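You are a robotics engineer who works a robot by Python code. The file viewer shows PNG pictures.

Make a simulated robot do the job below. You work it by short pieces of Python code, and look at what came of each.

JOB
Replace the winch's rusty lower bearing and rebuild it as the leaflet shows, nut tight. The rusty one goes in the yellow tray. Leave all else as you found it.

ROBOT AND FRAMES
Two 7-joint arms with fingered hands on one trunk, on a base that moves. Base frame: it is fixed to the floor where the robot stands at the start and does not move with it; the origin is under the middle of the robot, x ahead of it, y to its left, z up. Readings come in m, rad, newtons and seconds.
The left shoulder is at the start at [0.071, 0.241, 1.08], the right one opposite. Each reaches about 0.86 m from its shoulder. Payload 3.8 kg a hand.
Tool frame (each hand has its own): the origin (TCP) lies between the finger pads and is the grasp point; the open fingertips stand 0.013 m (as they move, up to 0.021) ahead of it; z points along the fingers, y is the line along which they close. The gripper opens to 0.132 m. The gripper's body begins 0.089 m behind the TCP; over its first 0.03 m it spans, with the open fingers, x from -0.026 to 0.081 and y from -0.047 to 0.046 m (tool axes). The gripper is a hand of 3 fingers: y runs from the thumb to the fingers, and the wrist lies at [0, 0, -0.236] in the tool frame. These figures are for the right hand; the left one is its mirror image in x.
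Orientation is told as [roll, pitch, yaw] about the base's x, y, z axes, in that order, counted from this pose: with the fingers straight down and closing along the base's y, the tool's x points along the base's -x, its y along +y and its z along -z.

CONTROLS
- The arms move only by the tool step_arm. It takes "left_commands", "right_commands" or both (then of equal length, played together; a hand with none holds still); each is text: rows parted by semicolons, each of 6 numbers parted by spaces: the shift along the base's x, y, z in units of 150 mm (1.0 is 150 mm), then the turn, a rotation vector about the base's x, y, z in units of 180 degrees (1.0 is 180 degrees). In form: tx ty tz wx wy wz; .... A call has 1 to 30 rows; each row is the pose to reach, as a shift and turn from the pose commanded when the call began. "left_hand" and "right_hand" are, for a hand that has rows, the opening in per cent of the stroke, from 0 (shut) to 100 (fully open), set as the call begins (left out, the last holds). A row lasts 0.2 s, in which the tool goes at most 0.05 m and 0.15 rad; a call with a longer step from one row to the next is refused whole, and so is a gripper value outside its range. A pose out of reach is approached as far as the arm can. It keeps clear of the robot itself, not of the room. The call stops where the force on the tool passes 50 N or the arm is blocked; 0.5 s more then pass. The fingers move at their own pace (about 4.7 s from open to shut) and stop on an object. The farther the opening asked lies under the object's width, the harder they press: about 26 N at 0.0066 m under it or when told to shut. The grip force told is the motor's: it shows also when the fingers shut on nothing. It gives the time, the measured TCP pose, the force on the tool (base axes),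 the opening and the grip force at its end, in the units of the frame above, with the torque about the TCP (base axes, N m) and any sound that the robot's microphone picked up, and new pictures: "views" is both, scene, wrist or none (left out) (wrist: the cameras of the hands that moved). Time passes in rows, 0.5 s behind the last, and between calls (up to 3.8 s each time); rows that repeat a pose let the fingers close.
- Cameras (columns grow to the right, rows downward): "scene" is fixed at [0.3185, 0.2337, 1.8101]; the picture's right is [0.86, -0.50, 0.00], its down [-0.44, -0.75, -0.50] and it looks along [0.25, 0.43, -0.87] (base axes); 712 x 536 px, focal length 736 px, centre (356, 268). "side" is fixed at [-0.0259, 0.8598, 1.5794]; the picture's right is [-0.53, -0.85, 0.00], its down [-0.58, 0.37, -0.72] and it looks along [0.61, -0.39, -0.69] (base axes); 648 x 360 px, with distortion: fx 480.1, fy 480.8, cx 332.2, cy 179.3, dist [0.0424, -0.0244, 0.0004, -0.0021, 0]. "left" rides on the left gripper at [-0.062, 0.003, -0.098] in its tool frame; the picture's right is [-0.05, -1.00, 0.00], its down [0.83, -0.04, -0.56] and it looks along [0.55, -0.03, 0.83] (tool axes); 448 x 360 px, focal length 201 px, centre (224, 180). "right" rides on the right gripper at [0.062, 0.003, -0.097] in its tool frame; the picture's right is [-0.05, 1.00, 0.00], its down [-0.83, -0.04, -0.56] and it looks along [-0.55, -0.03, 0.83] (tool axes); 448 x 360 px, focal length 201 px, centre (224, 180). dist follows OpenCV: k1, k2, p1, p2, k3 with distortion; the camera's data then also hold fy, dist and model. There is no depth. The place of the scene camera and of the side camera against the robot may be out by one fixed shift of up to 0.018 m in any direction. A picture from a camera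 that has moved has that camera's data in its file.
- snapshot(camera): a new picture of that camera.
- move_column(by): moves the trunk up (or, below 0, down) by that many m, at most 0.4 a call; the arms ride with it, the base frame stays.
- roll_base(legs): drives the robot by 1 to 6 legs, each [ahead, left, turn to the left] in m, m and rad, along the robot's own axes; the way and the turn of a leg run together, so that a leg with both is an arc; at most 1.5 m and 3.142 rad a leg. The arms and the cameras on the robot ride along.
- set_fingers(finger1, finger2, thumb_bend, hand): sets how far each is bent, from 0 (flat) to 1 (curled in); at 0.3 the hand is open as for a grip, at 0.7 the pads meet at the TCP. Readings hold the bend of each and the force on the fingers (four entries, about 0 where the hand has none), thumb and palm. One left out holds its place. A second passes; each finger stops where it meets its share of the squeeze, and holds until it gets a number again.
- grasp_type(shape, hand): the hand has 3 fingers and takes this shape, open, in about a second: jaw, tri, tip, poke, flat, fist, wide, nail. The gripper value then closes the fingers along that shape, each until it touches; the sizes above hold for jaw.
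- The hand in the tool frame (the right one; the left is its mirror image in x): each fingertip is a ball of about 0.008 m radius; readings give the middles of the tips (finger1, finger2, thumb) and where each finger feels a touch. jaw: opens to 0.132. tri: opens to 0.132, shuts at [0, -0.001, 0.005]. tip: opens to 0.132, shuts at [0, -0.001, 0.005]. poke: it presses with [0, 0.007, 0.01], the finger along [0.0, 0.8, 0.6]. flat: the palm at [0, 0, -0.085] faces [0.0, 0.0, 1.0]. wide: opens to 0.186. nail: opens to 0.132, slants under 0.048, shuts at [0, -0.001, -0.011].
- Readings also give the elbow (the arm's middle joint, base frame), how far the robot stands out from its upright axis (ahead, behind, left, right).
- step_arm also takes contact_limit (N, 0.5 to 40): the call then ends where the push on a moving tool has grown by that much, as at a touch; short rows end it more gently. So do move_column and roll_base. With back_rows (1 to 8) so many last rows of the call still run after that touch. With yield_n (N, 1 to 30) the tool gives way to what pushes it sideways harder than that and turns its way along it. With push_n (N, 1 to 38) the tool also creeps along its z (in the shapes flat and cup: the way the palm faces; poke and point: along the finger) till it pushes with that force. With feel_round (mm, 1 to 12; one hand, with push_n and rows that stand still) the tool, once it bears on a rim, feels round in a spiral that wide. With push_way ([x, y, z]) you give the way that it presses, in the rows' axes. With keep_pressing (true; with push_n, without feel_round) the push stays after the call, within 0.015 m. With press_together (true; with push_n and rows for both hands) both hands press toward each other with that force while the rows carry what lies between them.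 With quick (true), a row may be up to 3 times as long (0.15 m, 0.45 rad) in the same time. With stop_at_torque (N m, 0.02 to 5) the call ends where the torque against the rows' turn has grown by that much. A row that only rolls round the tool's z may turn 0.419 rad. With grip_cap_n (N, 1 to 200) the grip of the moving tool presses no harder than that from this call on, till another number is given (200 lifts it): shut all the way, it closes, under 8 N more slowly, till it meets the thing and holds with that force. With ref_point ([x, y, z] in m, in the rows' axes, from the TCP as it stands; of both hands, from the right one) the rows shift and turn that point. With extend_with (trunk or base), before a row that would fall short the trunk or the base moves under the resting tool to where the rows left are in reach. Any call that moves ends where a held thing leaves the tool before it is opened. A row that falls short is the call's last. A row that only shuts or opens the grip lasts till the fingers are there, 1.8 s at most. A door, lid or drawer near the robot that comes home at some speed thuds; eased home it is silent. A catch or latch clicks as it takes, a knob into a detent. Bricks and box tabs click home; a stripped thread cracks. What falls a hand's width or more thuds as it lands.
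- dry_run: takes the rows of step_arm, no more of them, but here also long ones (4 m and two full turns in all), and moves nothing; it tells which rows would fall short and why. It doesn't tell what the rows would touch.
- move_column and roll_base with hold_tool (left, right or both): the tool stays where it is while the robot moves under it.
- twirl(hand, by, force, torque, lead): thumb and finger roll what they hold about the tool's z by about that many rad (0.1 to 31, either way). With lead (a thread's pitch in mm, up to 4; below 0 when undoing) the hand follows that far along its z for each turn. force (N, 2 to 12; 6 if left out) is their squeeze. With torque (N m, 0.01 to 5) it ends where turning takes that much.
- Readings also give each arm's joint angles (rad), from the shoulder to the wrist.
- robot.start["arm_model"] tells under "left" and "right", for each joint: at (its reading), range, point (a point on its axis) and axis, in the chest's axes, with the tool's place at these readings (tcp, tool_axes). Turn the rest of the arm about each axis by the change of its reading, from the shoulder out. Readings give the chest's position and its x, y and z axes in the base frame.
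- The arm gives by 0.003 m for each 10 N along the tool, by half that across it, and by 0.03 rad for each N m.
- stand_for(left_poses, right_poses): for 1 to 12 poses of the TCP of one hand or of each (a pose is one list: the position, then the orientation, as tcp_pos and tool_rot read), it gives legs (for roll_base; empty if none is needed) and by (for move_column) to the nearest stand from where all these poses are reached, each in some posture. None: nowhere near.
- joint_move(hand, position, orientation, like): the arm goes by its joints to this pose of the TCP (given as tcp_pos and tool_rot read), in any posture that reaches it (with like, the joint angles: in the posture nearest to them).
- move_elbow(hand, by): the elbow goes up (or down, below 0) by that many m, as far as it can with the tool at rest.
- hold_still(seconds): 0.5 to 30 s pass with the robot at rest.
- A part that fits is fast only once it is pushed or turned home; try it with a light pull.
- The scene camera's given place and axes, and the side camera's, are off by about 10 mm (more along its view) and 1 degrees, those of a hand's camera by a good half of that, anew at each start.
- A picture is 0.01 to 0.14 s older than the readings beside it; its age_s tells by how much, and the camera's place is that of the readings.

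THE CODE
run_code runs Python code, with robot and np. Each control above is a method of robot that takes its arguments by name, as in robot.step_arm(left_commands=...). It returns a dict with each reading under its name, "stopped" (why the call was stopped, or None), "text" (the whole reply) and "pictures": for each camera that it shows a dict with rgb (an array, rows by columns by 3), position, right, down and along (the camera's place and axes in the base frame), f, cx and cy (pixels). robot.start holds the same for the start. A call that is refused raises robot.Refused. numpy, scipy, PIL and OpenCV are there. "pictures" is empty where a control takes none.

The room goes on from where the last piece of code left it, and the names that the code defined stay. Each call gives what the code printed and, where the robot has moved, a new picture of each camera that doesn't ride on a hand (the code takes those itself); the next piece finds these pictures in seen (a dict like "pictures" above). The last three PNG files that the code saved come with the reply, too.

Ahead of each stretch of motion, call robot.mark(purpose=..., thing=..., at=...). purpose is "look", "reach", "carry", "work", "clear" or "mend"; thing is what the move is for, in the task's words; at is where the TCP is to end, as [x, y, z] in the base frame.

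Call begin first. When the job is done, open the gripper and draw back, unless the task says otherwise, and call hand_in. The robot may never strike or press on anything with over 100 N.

Request:
begin()

```text
The code runs in /workdir/runs/start0.
time: 0.0
left_tcp_pos: [0.3919, 0.4897, 1.0499]
left_tool_rot: [0.0, 0.0, 0.001]
left_contact_force: [0.1, 0.2, -0.5]
left_moment: [0.01, 0.02, 0.03]
left_width: 0.1319
left_grip_force: 0.0
left_shape: jaw
left_bend: [0.3, 0.3, 0.3]
left_finger forces: [0.0, 0.1, 0.0, 0.0, 0.0, 0.1]
left_fingertips: [[-0.0122, 0.0732, 0.0047], [0.0118, 0.0742, 0.0047], [0.0002, -0.0754, 0.0037]]
left_joint angles: [0.813, 2.244, -0.337, 1.691, -0.948, 1.573, -1.449]
left_elbow: [0.0908, 0.5052, 1.2687]
right_tcp_pos: [0.3649, 0.0727, 0.9916]
right_tool_rot: [0.0, 0.0, 0.001]
right_contact_force: [0.0, -0.4, 0.3]
right_moment: [-0.02, -0.02, -0.01]
right_width: 0.1317
right_grip_force: 0.1
right_shape: jaw
right_bend: [0.3, 0.3, 0.3]
right_finger forces: [0.0, 0.1, 0.0, 0.0, 0.1, 0.0]
right_fingertips: [[0.0117, 0.0742, 0.005], [-0.012, 0.0734, 0.0054], [-0.0001, -0.0749, 0.0039]]
right_joint angles: [2.065, 0.456, -0.977, 1.787, 1.724, -1.876, 0.244]
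right_elbow: [0.4057, -0.2091, 1.1349]
trunk travel left (down, up): [-0.389, 0.092]
robot x, y, heading: [-0.0019, -0.0007, 0.002]
stands out: [0.479, 0.28, 0.575, 0.302]
chest position: [0.0368, -0.0001, 1.0898]
chest axes: [[0.9051, 0.0, -0.4251], [0.0, 1.0, 0.0], [0.4251, 0.0, 0.9051]]
at 0 s; pictures: scene, side
```

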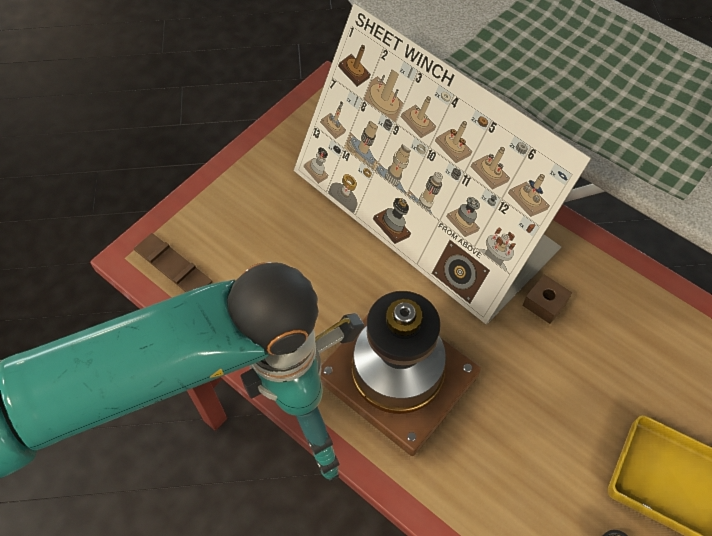

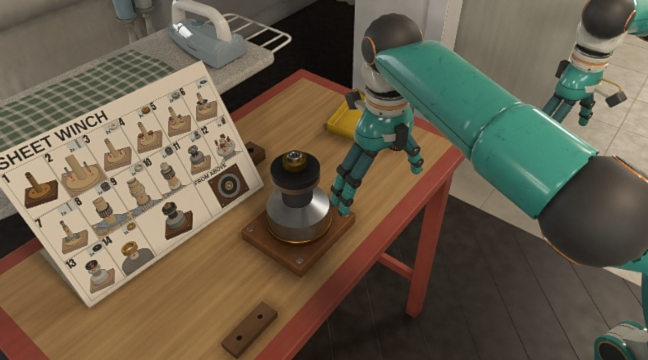

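```python
from PIL import Image
import cv2
print(robot.start.keys())
P=robot.start['pictures']
for k,v in P.items(): print(k,{a:b for a,b in v.items() if a!='rgb'})
def save(img,name,box=None,s=1):
    im=Image.fromarray(img)
    if box: im=im.crop(box)
    if s!=1: im=im.resize((int(im.width*s),int(im.height*s)),Image.LANCZOS)
    im.save(name)
save(P['scene']['rgb'],'a.png',(285,0,600,330),4)
l=robot.snapshot(camera='left'); r=robot.snapshot(camera='right')
print(l['text'])
save(l['pictures']['left']['rgb'],'l.png',None,2)
save(r['pictures']['right']['rgb'],'r.png',None,2)
print(robot.start['arm_model'])
```

```text
dict_keys(['stopped', 'text', 'time', 'left_tcp_pos', 'left_tool_rot', 'left_contact_force', 'left_moment', 'left_width', 'left_grip_force', 'left_shape', 'left_bend', 'left_finger forces', 'left_fingertips', 'left_joint angles', 'left_elbow', 'right_tcp_pos', 'right_tool_rot', 'right_contact_force', 'right_moment', 'right_width', 'right_grip_force', 'right_shape', 'right_bend', 'right_finger forces', 'right_fingertips', 'right_joint angles', 'right_elbow', 'trunk travel left (down, up)', 'robot x, y, heading', 'stands out', 'chest position', 'chest axes', 'pictures', 'arm_model'])
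scene {'position': array([0.3185, 0.2337, 1.8101]), 'right': array([ 0.8637, -0.5039,  0.    ]), 'down': array([-0.4373, -0.7495, -0.4971]), 'along': array([ 0.2505,  0.4293, -0.8677]), 'f': 736.3, 'cx': 356.0, 'cy': 268.0, 'age_s': 0.064}
right {'position': array([0.3016, 0.0744, 1.0883]), 'right': array([5.270e-02, 9.987e-01, 6.000e-04]), 'down': array([ 0.8301, -0.0442,  0.5558]), 'along': array([ 0.555 , -0.0289, -0.8313]), 'f': 201.0, 'cx': 224.0, 'cy': 180.0, 'age_s': 0.038}
left {'position': array([0.4539, 0.4929, 1.148 ]), 'right': array([ 5.240e-02, -9.986e-01,  5.000e-04]), 'down': array([-0.8303, -0.0432,  0.5556]), 'along': array([-0.5548, -0.0295, -0.8315]), 'f': 201.0, 'cx': 224.0, 'cy': 180.0, 'age_s': 0.033}
side {'position': array([-0.0259,  0.8598,  1.5794]), 'right': array([-0.5344, -0.8452,  0.    ]), 'down': array([-0.5829,  0.3686, -0.7242]), 'along': array([ 0.6121, -0.387 , -0.6896]), 'f': 480.1, 'cx': 332.2, 'cy': 179.3, 'fy': 480.8, 'dist': array([ 0.0424, -0.0244,  0.0004, -0.0021,  0.    ]), 'model': 'radial', 'age_s': 0.088}
taken
{'left': {'at': [0.81263, 2.24432, -0.33702, 1.69087, -0.94841, 1.57167, -1.44827], 'range': [[-1.15192, 2.96706], [-0.40143, 2.56563], [-2.56563, 2.56563], [0.03491, 2.51327], [-2.86234, 2.86234], [-2.00713, 2.00713], [-3.00197, 3.00197]], 'point': [[0.02, 0.1739, 0.0], [0.0348, 0.241, 0.0061], [0.0092, 0.3199, 0.0559], [-0.0248, 0.5031, 0.1865], [0.056, 0.5154, 0.2436], [0.2377, 0.4907, 0.3292], [0.2611, 0.4907, 0.2794]], 'axis': [[0.0, -0.9553, -0.2955], [0.6876, -0.2146, 0.6937], [0.265, -0.8153, -0.5149], [0.4106, 0.5785, -0.7048], [-0.8979, 0.1221, -0.4229], [0.1106, 0.9925, 0.0519], [-0.4252, 0.0001, 0.9051]], 'slides': [False, False, False, False, False, False, False], 'tcp': [0.3382, 0.4906, 0.1153], 'tool_axes':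 [[-0.9051, -0.0001, -0.4252], [-0.0001, 1.0, -0.0001], [0.4252, -0.0001, -0.9051]]}, 'right': {'at': [2.06525, 0.45553, -0.97651, 1.78757, 1.72369, -1.87605, 0.24365], 'range': [[-1.15192, 2.96706], [-0.40143, 2.56563], [-2.56563, 2.56563], [0.03491, 2.51327], [-2.86234, 2.86234], [-2.00713, 2.00713], [-3.00197, 3.00197]], 'point': [[0.02, -0.1739, 0.0], [0.038, -0.234, 0.0287], [0.1221, -0.2349, 0.0765], [0.3138, -0.2091, 0.1964], [0.3059, -0.1152, 0.229], [0.2379, 0.0721, 0.2643], [0.2613, 0.0721, 0.2145]], 'axis': [[0.0, -0.9553, 0.2955], [0.4745, -0.2601, -0.8409], [0.8696, -0.0095, 0.4936], [-0.4695, -0.325, 0.8209], [-0.3362, 0.9256, 0.1742], [0.8784, 0.2414, 0.4125], [0.4251, 0.0001, -0.9052]], 'slides': [False, False, False, False, False, False, False], 'tcp': [0.3384, 0.0721, 0.0504], 'tool_axes': [[-0.9052, -0.0001, -0.4251], [-0.0001, 1.0, 0.0], [0.4251, 0.0001, -0.9052]]}}
at 0 s; pictures: a.png, l.png, r.png
```

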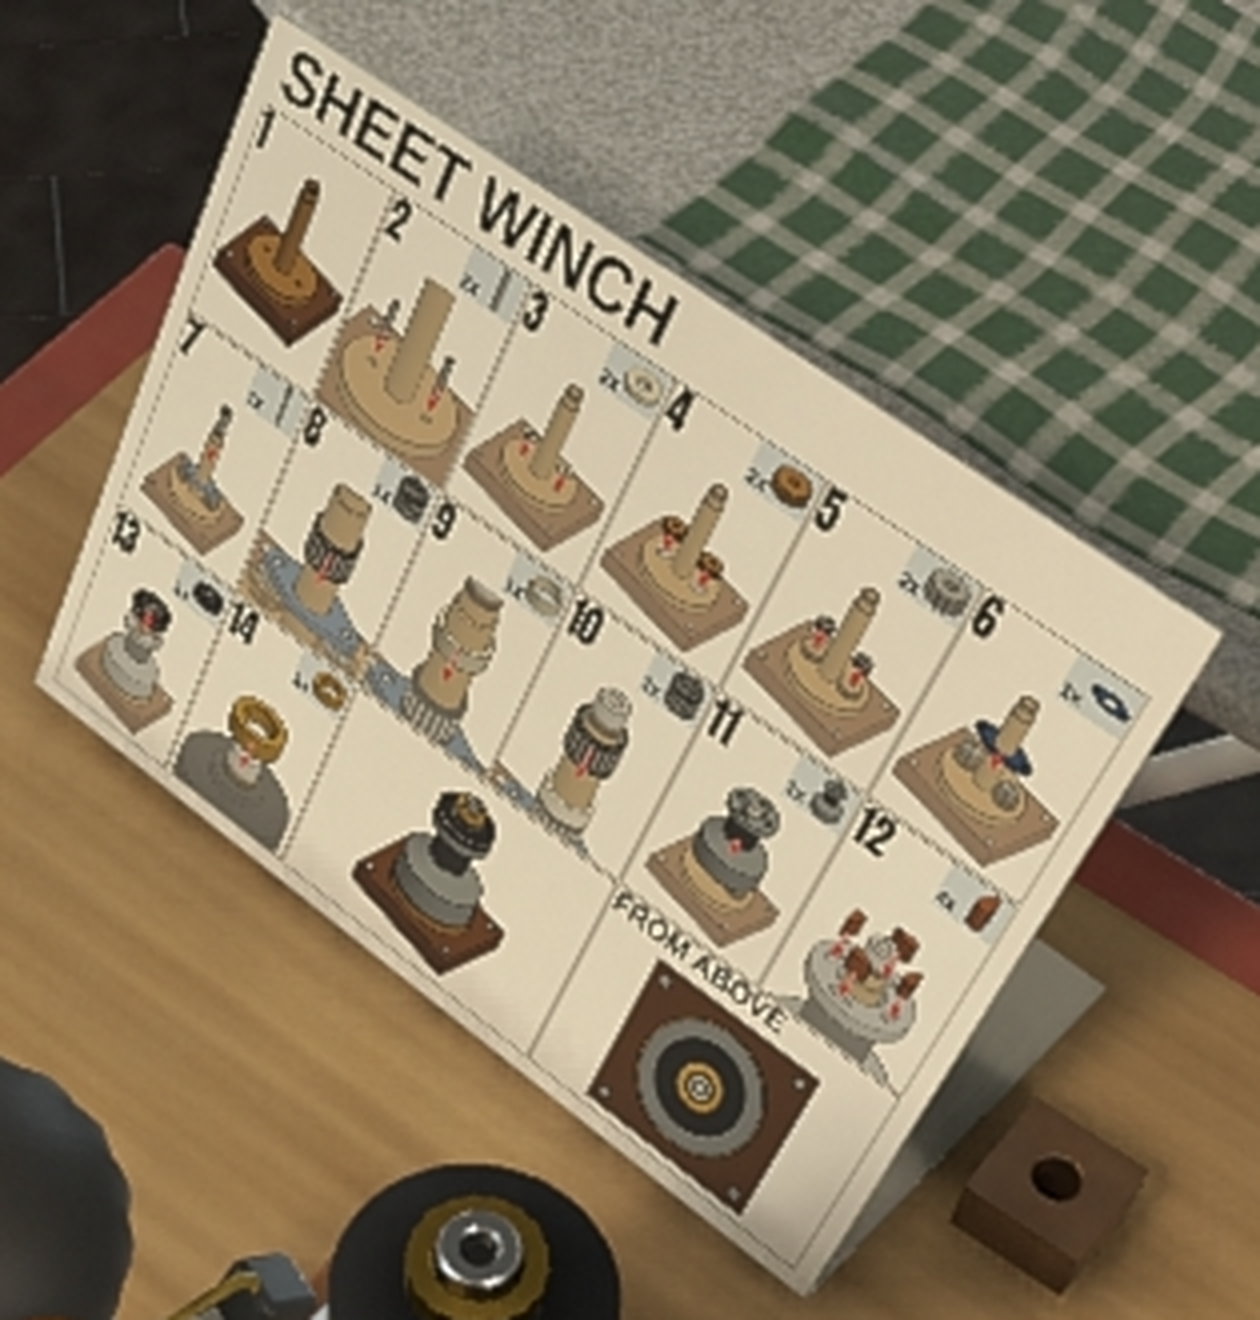

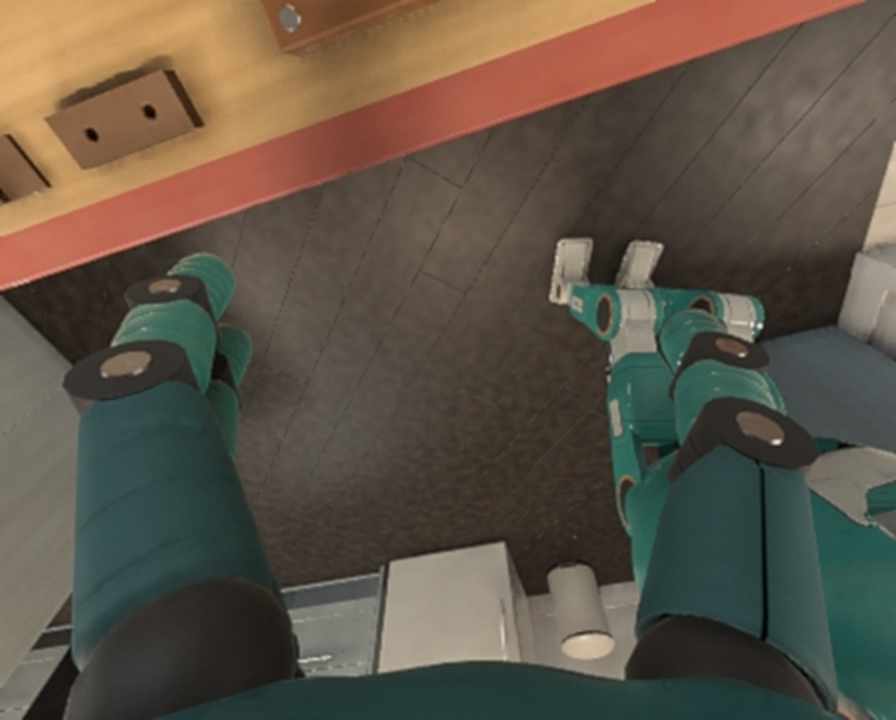

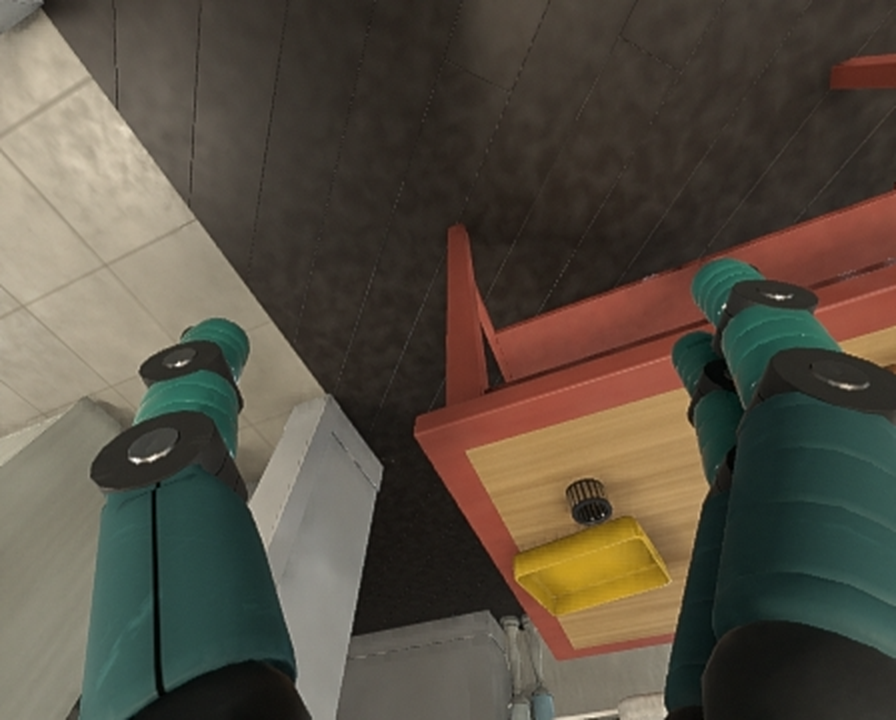

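```python
def avg(cam,n=8):
    ims=[]
    for i in range(n):
        p=robot.snapshot(camera=cam)['pictures'][cam]; ims.append(p['rgb'].astype(float))
    p=dict(p); p['rgb']=np.clip(np.mean(ims,0)+.5,0,255).astype(np.uint8); p['std']=np.std(ims,0).mean()
    return p
S0=avg('scene'); D0=avg('side')
print(S0['std'],D0['std'])
def rect(img,pts,W=1600,H=1200):
    M=cv2.getPerspectiveTransform(np.float32(pts),np.float32([[0,0],[W,0],[W,H],[0,H]]))
    return cv2.warpPerspective(img,M,(W,H),flags=cv2.INTER_LANCZOS4)
save(rect(S0['rgb'],[[353,4],[590,158],[486,324],[294,171]]),'a.png')
save(rect(D0['rgb'],[[-15,155],[202,62],[263,186],[89,306]]),'b.png')
save(D0['rgb'],'c.png',(200,120,400,360),5)
```

```text
0.6907930853245058 0.6909409003839987
at 0 s; pictures: a.png, b.png, c.png
```

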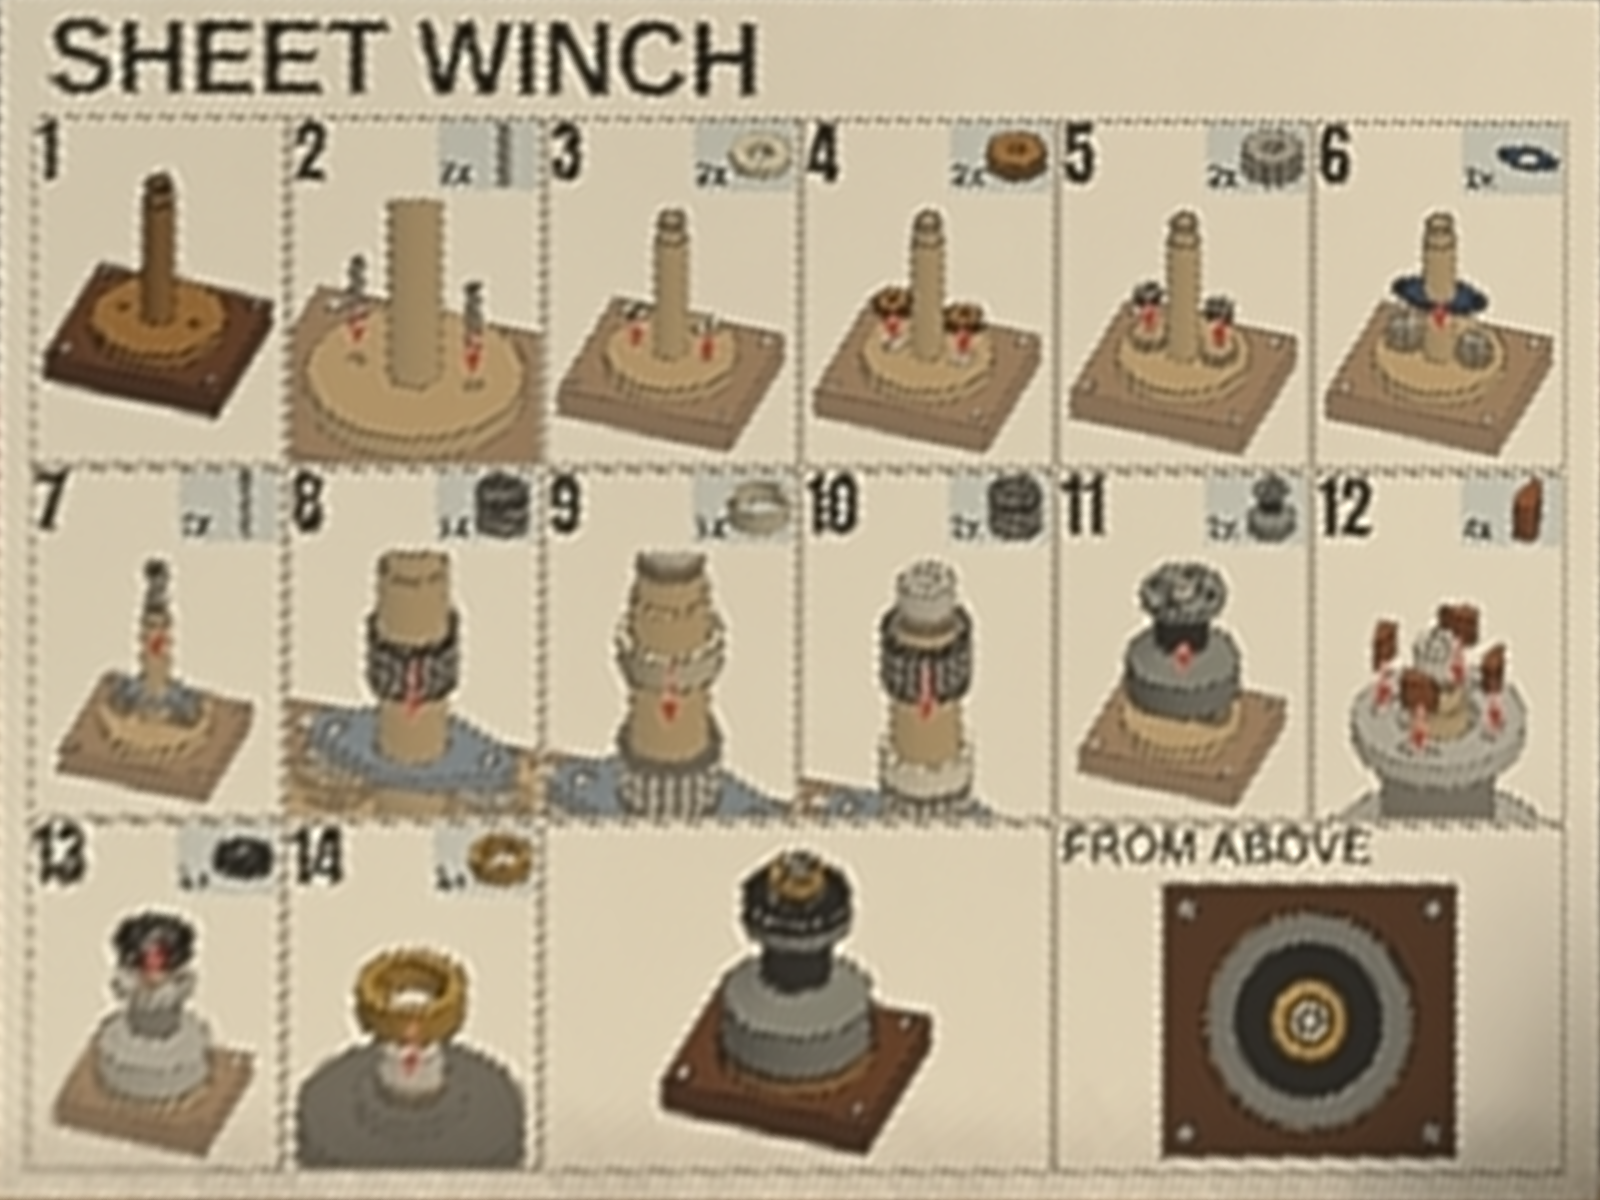

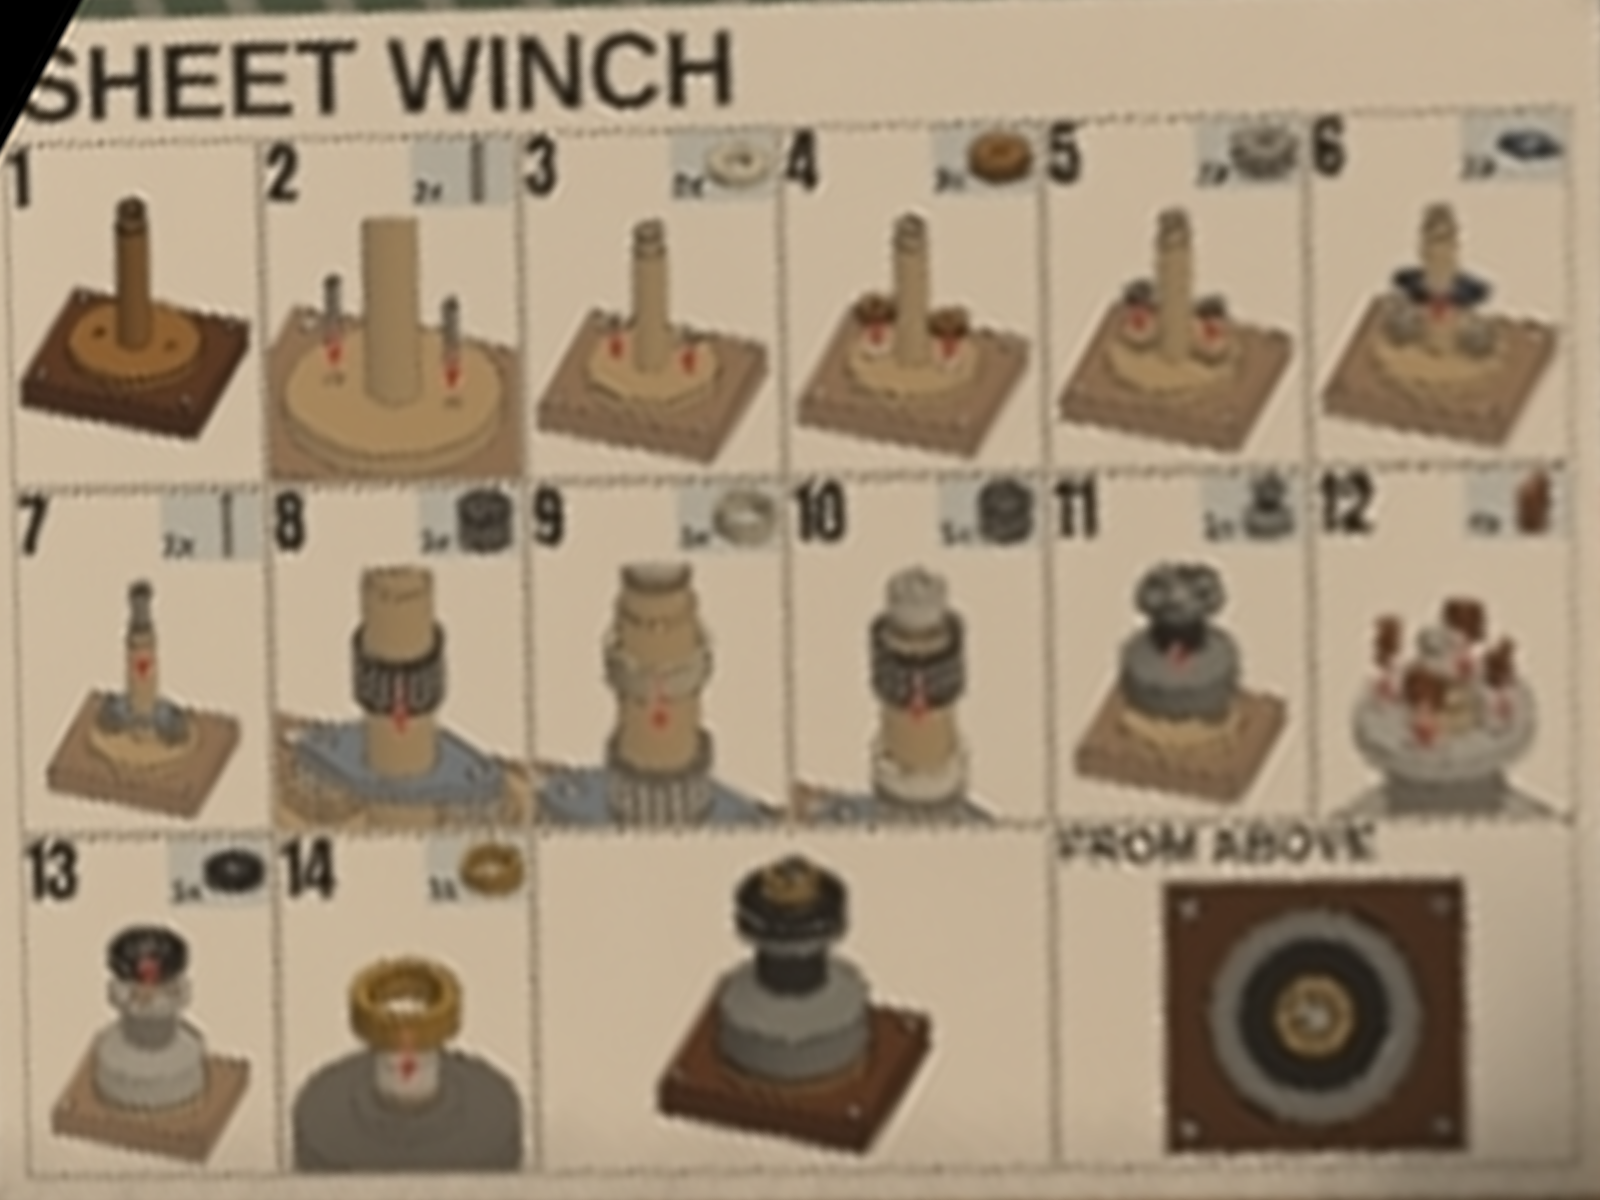

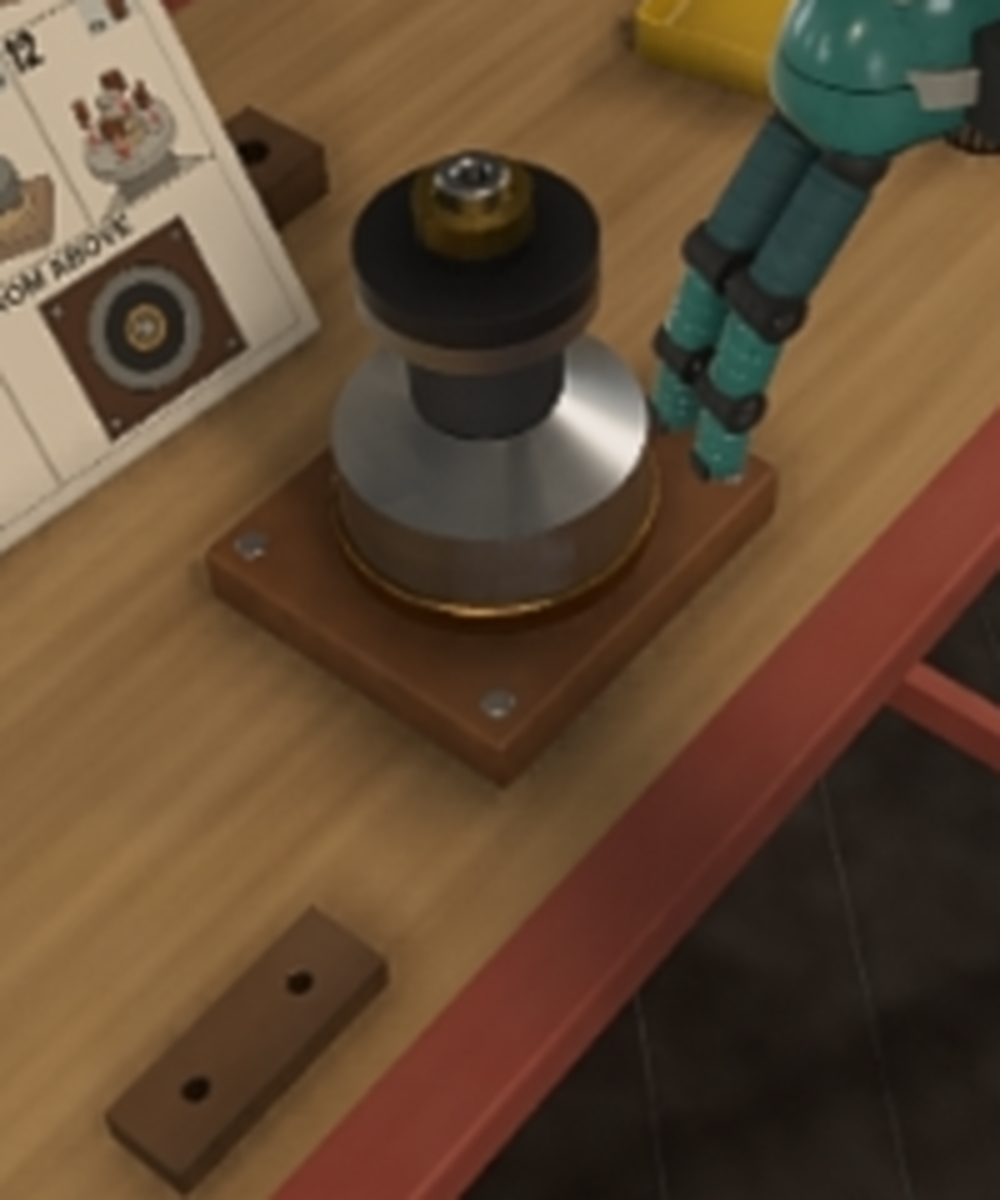

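```python
from PIL import ImageDraw
def zoom(p,name,box,s=6,grid=10,marks=None,gamma=1):
    img=p['rgb'] if isinstance(p,dict) else p
    if gamma!=1: img=(255*(img/255.)**gamma).astype(np.uint8)
    im=Image.fromarray(img).crop(box); im=im.resize((im.width*s,im.height*s),Image.BICUBIC)
    d=ImageDraw.Draw(im)
    if grid:
        for x in range((box[0]//grid+1)*grid,box[2],grid):
            d.line([((x-box[0])*s,0),((x-box[0])*s,8)],fill=(0,255,255)); d.text(((x-box[0])*s+2,8),str(x),fill=(0,255,255))
            for y in range((box[1]//grid+1)*grid,box[3],grid):
                X,Y=(x-box[0])*s,(y-box[1])*s
                d.rectangle([X-1,Y-1,X,Y],fill=(0,255,255))
        for y in range((box[1]//grid+1)*grid,box[3],grid):
            d.line([(0,(y-box[1])*s),(8,(y-box[1])*s)],fill=(0,255,255)); d.text((10,(y-box[1])*s-4),str(y),fill=(0,255,255))
    if marks is not None:
        for m in marks:
            X,Y=(m[0]-box[0])*s,(m[1]-box[1])*s
            d.ellipse([X-1.2,Y-1.2,X+1.2,Y+1.2],fill=(255,0,0))
    im.save(name)
def ray(p,u,v):
    f=p['f']; fy=p.get('fy',f)
    if 'dist' in p:
        K=np.array([[f,0,p['cx']],[0,fy,p['cy']],[0,0,1]])
        x,y=cv2.undistortPoints(np.array([[[u,v]]],float),K,np.array(p['dist']))[0,0]
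    else: x,y=(u-p['cx'])/f,(v-p['cy'])/fy
    d=p['along']+x*p['right']+y*p['down']
    return np.array(p['position']),d/np.linalg.norm(d)
def proj(p,X):
    X=np.atleast_2d(X)-p['position']
    z=X@p['along']; x=X@p['right']/z; y=X@p['down']/z
    if 'dist' in p:
        k1,k2,p1,p2,k3=p['dist']; r2=x*x+y*y; c=1+k1*r2+k2*r2*r2+k3*r2**3
        x,y=x*c+2*p1*x*y+p2*(r2+2*x*x), y*c+p1*(r2+2*y*y)+2*p2*x*y
    return np.stack([p['cx']+p['f']*x,p['cy']+p.get('fy',p['f'])*y],-1)
def tri(*obs):
    A=np.zeros((3,3));b=np.zeros(3);R=[]
    for p,u,v in obs:
        o,d=ray(p,u,v);M=np.eye(3)-np.outer(d,d);A+=M;b+=M@o;R.append((o,M))
    X=np.linalg.solve(A,b)
    return X,[float(np.linalg.norm(M@(X-o))) for o,M in R]
def onz(p,u,v,z):
    o,d=ray(p,u,v); return o+d*(z-o[2])/d[2]
np.set_printoptions(precision=4,suppress=True,linewidth=150)
L0=avg('left');R0=avg('right')
zoom(S0,'a.png',(310,280,490,465),7)
zoom(D0,'b.png',(215,135,375,360),6)
zoom(L0,'c.png',(0,0,230,150),6)
```

```text
at 0 s; pictures: a.png, b.png, c.png
```

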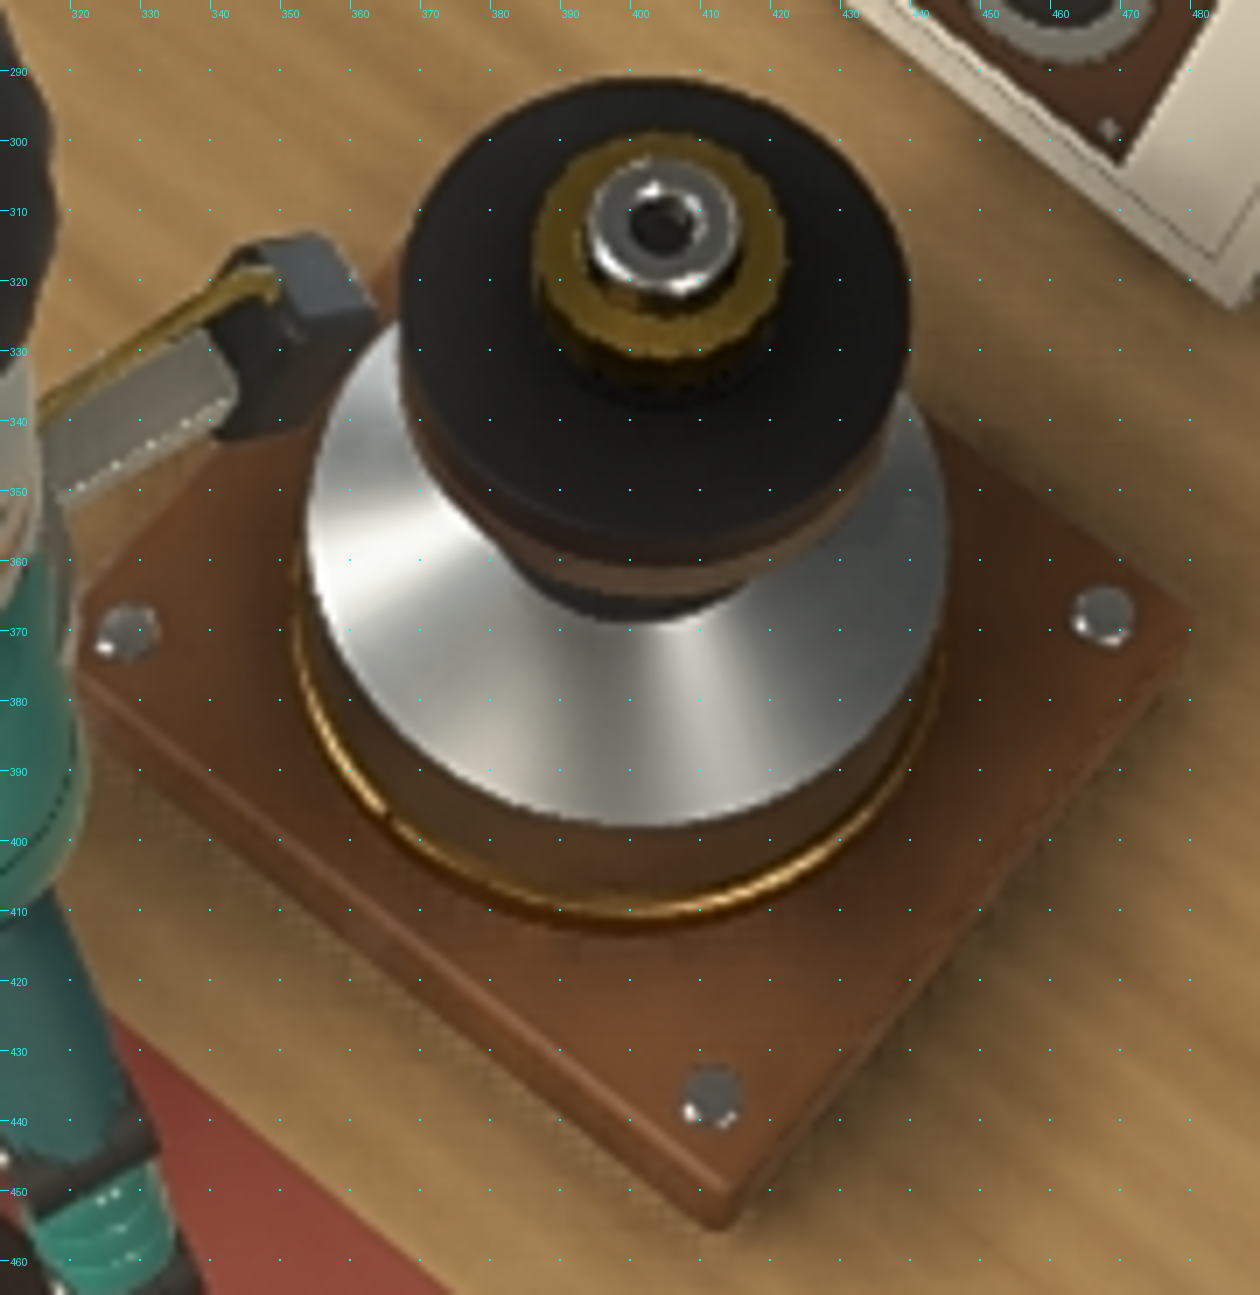

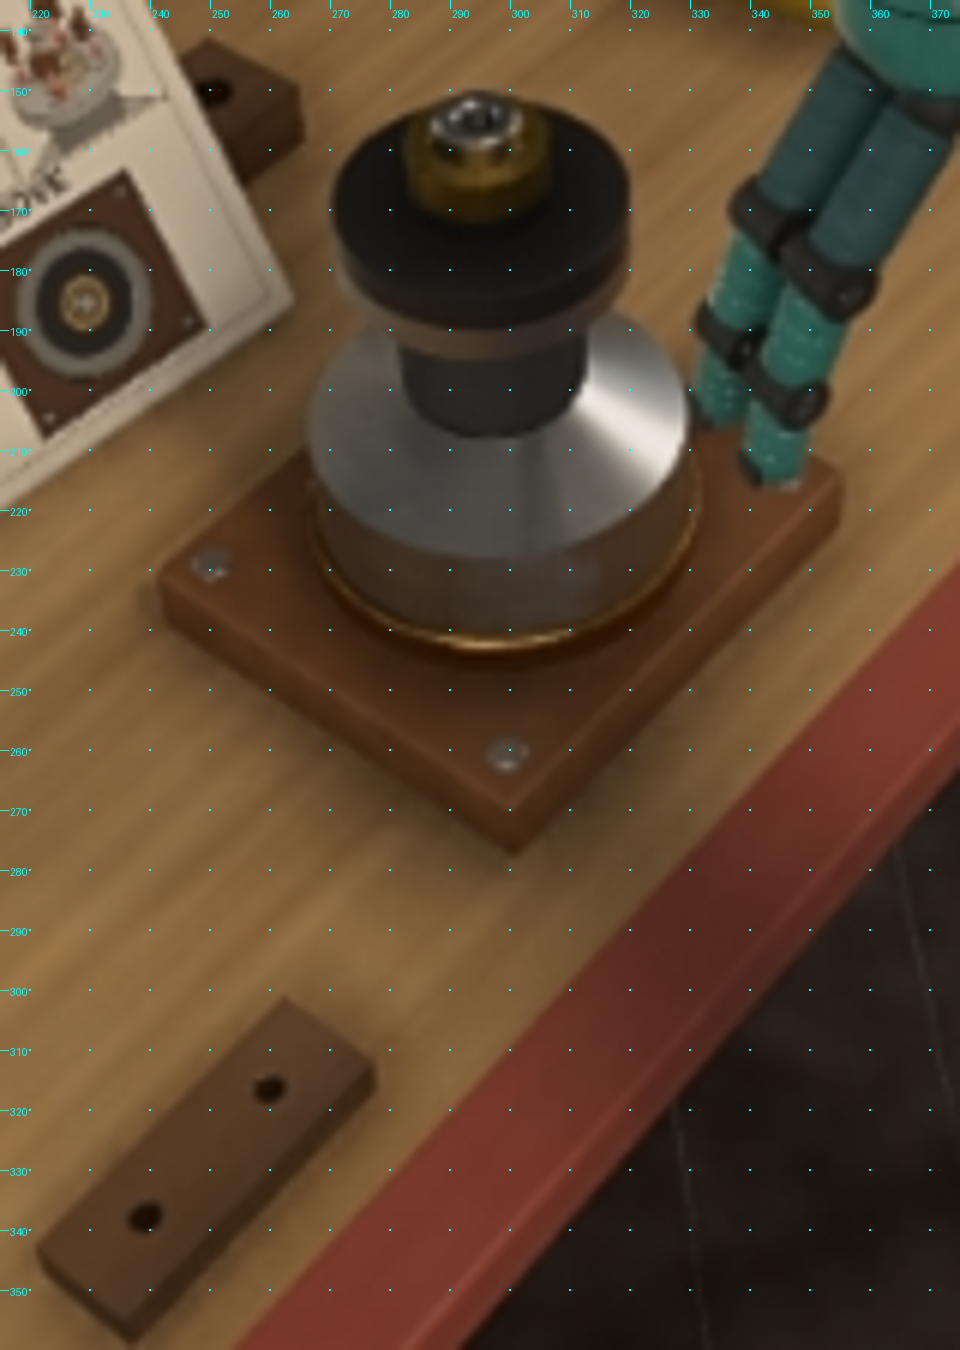

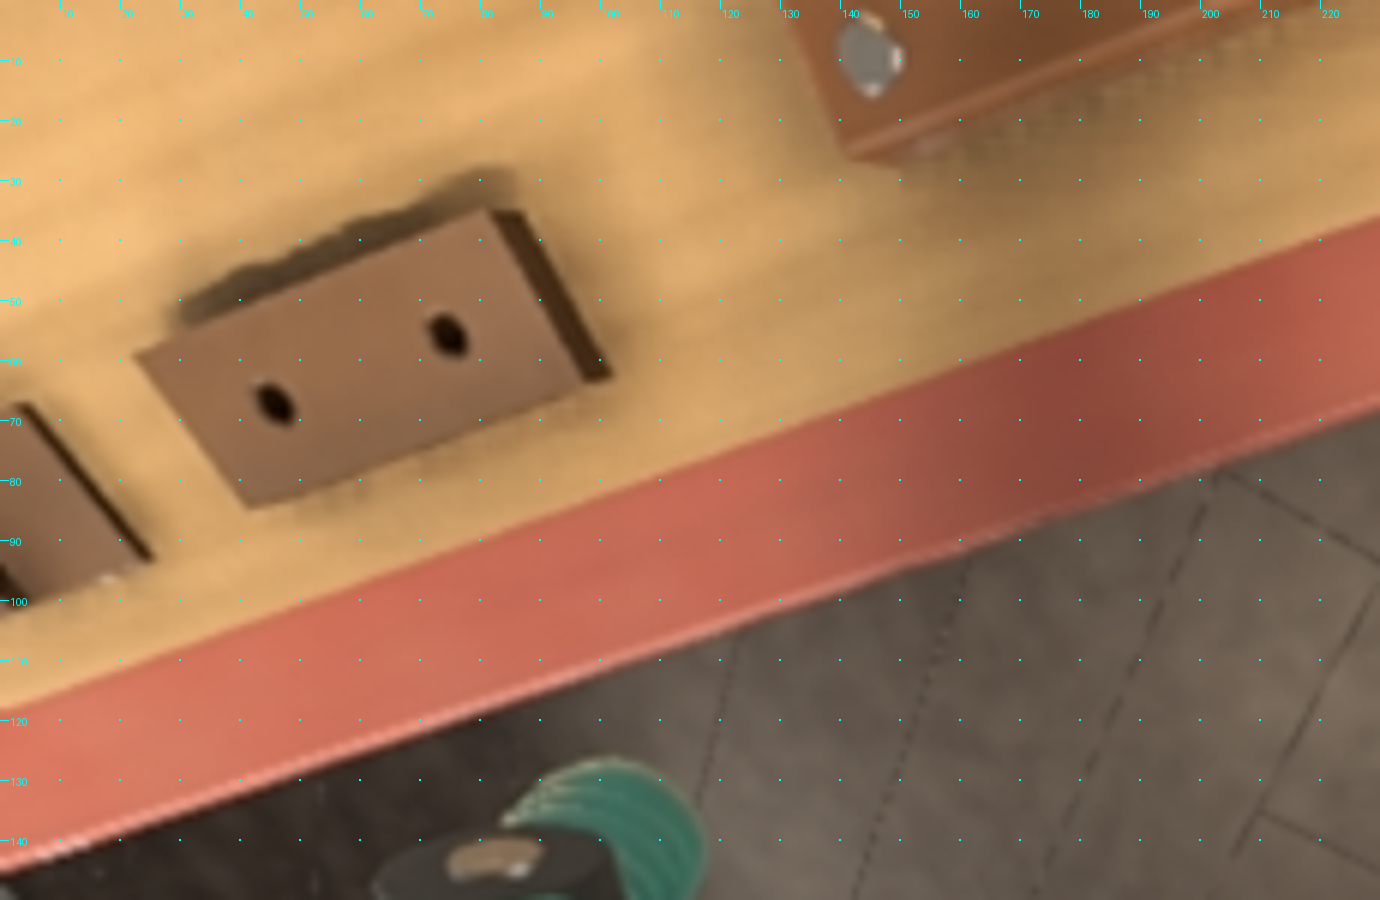

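```python
print('top',tri((S0,404.6,312.2),(D0,294.5,155)))
print('bolt NL',tri((S0,328.5,370),(D0,299.6,260.3)), tri((S0,328.5,370),(L0,144.5,9.3)),tri((D0,299.6,260.3),(L0,144.5,9.3)))
print('hole1',tri((D0,260,316.5),(L0,74.5,56)))
print('hole2',tri((D0,239.2,337.7),(L0,45.8,67.5)))
print('shafthole',tri((S0,549,295),(D0,250.5,150)))
print('leaf BR',tri((S0,486,324),(D0,264,185)))
print('leaf TR',tri((S0,590.5,158),(D0,202,62)))
print('leaf BL',tri((S0,294,171),(D0,89,306)))
print('leaf TL',onz(S0,353,4,1.1))
from scipy.spatial.transform import Rotation as Rot
R00=np.diag([-1.,1,-1])
def Rtool(rpy): return Rot.from_euler('xyz',rpy).as_matrix()@R00
st=robot.start
for h in ['left','right']:
    tips=np.array(st[h+'_tcp_pos'])+np.array(st[h+'_fingertips'])@Rtool(st[h+'_tool_rot']).T
    print(h,proj(S0,tips),proj(D0,tips),proj({'left':L0,'right':R0}[h],tips))
zoom(R0,'a.png',(200,190,350,340),7)
zoom(S0,'b.png',(560,380,712,536),6)
zoom(D0,'c.png',(280,50,648,240),4)
```

```text
top (array([0.5776, 0.5555, 0.9971]), [0.005163245377167751, 0.005163245377167625])
bolt NL (array([0.4905, 0.6041, 0.8111]), [0.004698763338678994, 0.0046987633386790795]) (array([0.4842, 0.5917, 0.8324]), [0.001769319236618855, 0.0017693192366186553]) (array([0.492 , 0.602 , 0.8081]), [0.0058025253069623065, 0.005802525306962364])
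hole1 (array([0.4325, 0.7202, 0.7929]), [0.0045344979289289366, 0.004534497928929076])
hole2 (array([0.4145, 0.7693, 0.7936]), [0.004242386500968243, 0.004242386500968151])
shafthole (array([0.843 , 0.5418, 0.8129]), [0.006268237786648918, 0.006268237786649002])
leaf BR (array([0.7421, 0.5586, 0.7852]), [0.005873193437416041, 0.005873193437415911])
leaf TR (array([0.8893, 0.6026, 1.0505]), [0.005016050004555555, 0.0050160500045555965])
leaf BL (array([0.6267, 0.9734, 0.7812]), [0.008237820491983482, 0.008237820491983499])
leaf TL [0.7344 0.9547 1.1   ]
left [[274.0181 353.6043]
 [254.4242 362.9458]
 [329.1028 474.0566]] [[345.8185 196.5826]
 [353.9757 206.3749]
 [424.738  166.2887]] [[ 92.6709 146.1078]
 [103.0937 181.8673]
 [348.4478 177.3806]]
right [[435.0561 760.9932]
 [456.5762 746.5545]
 [543.7315 934.9914]] [[542.6338 150.646 ]
 [532.9314 143.9573]
 [588.2705 121.4873]] [[359.8433 149.3061]
 [345.8741 184.0808]
 [102.4489 180.2702]]
at 0 s; pictures: a.png, b.png, c.png
```

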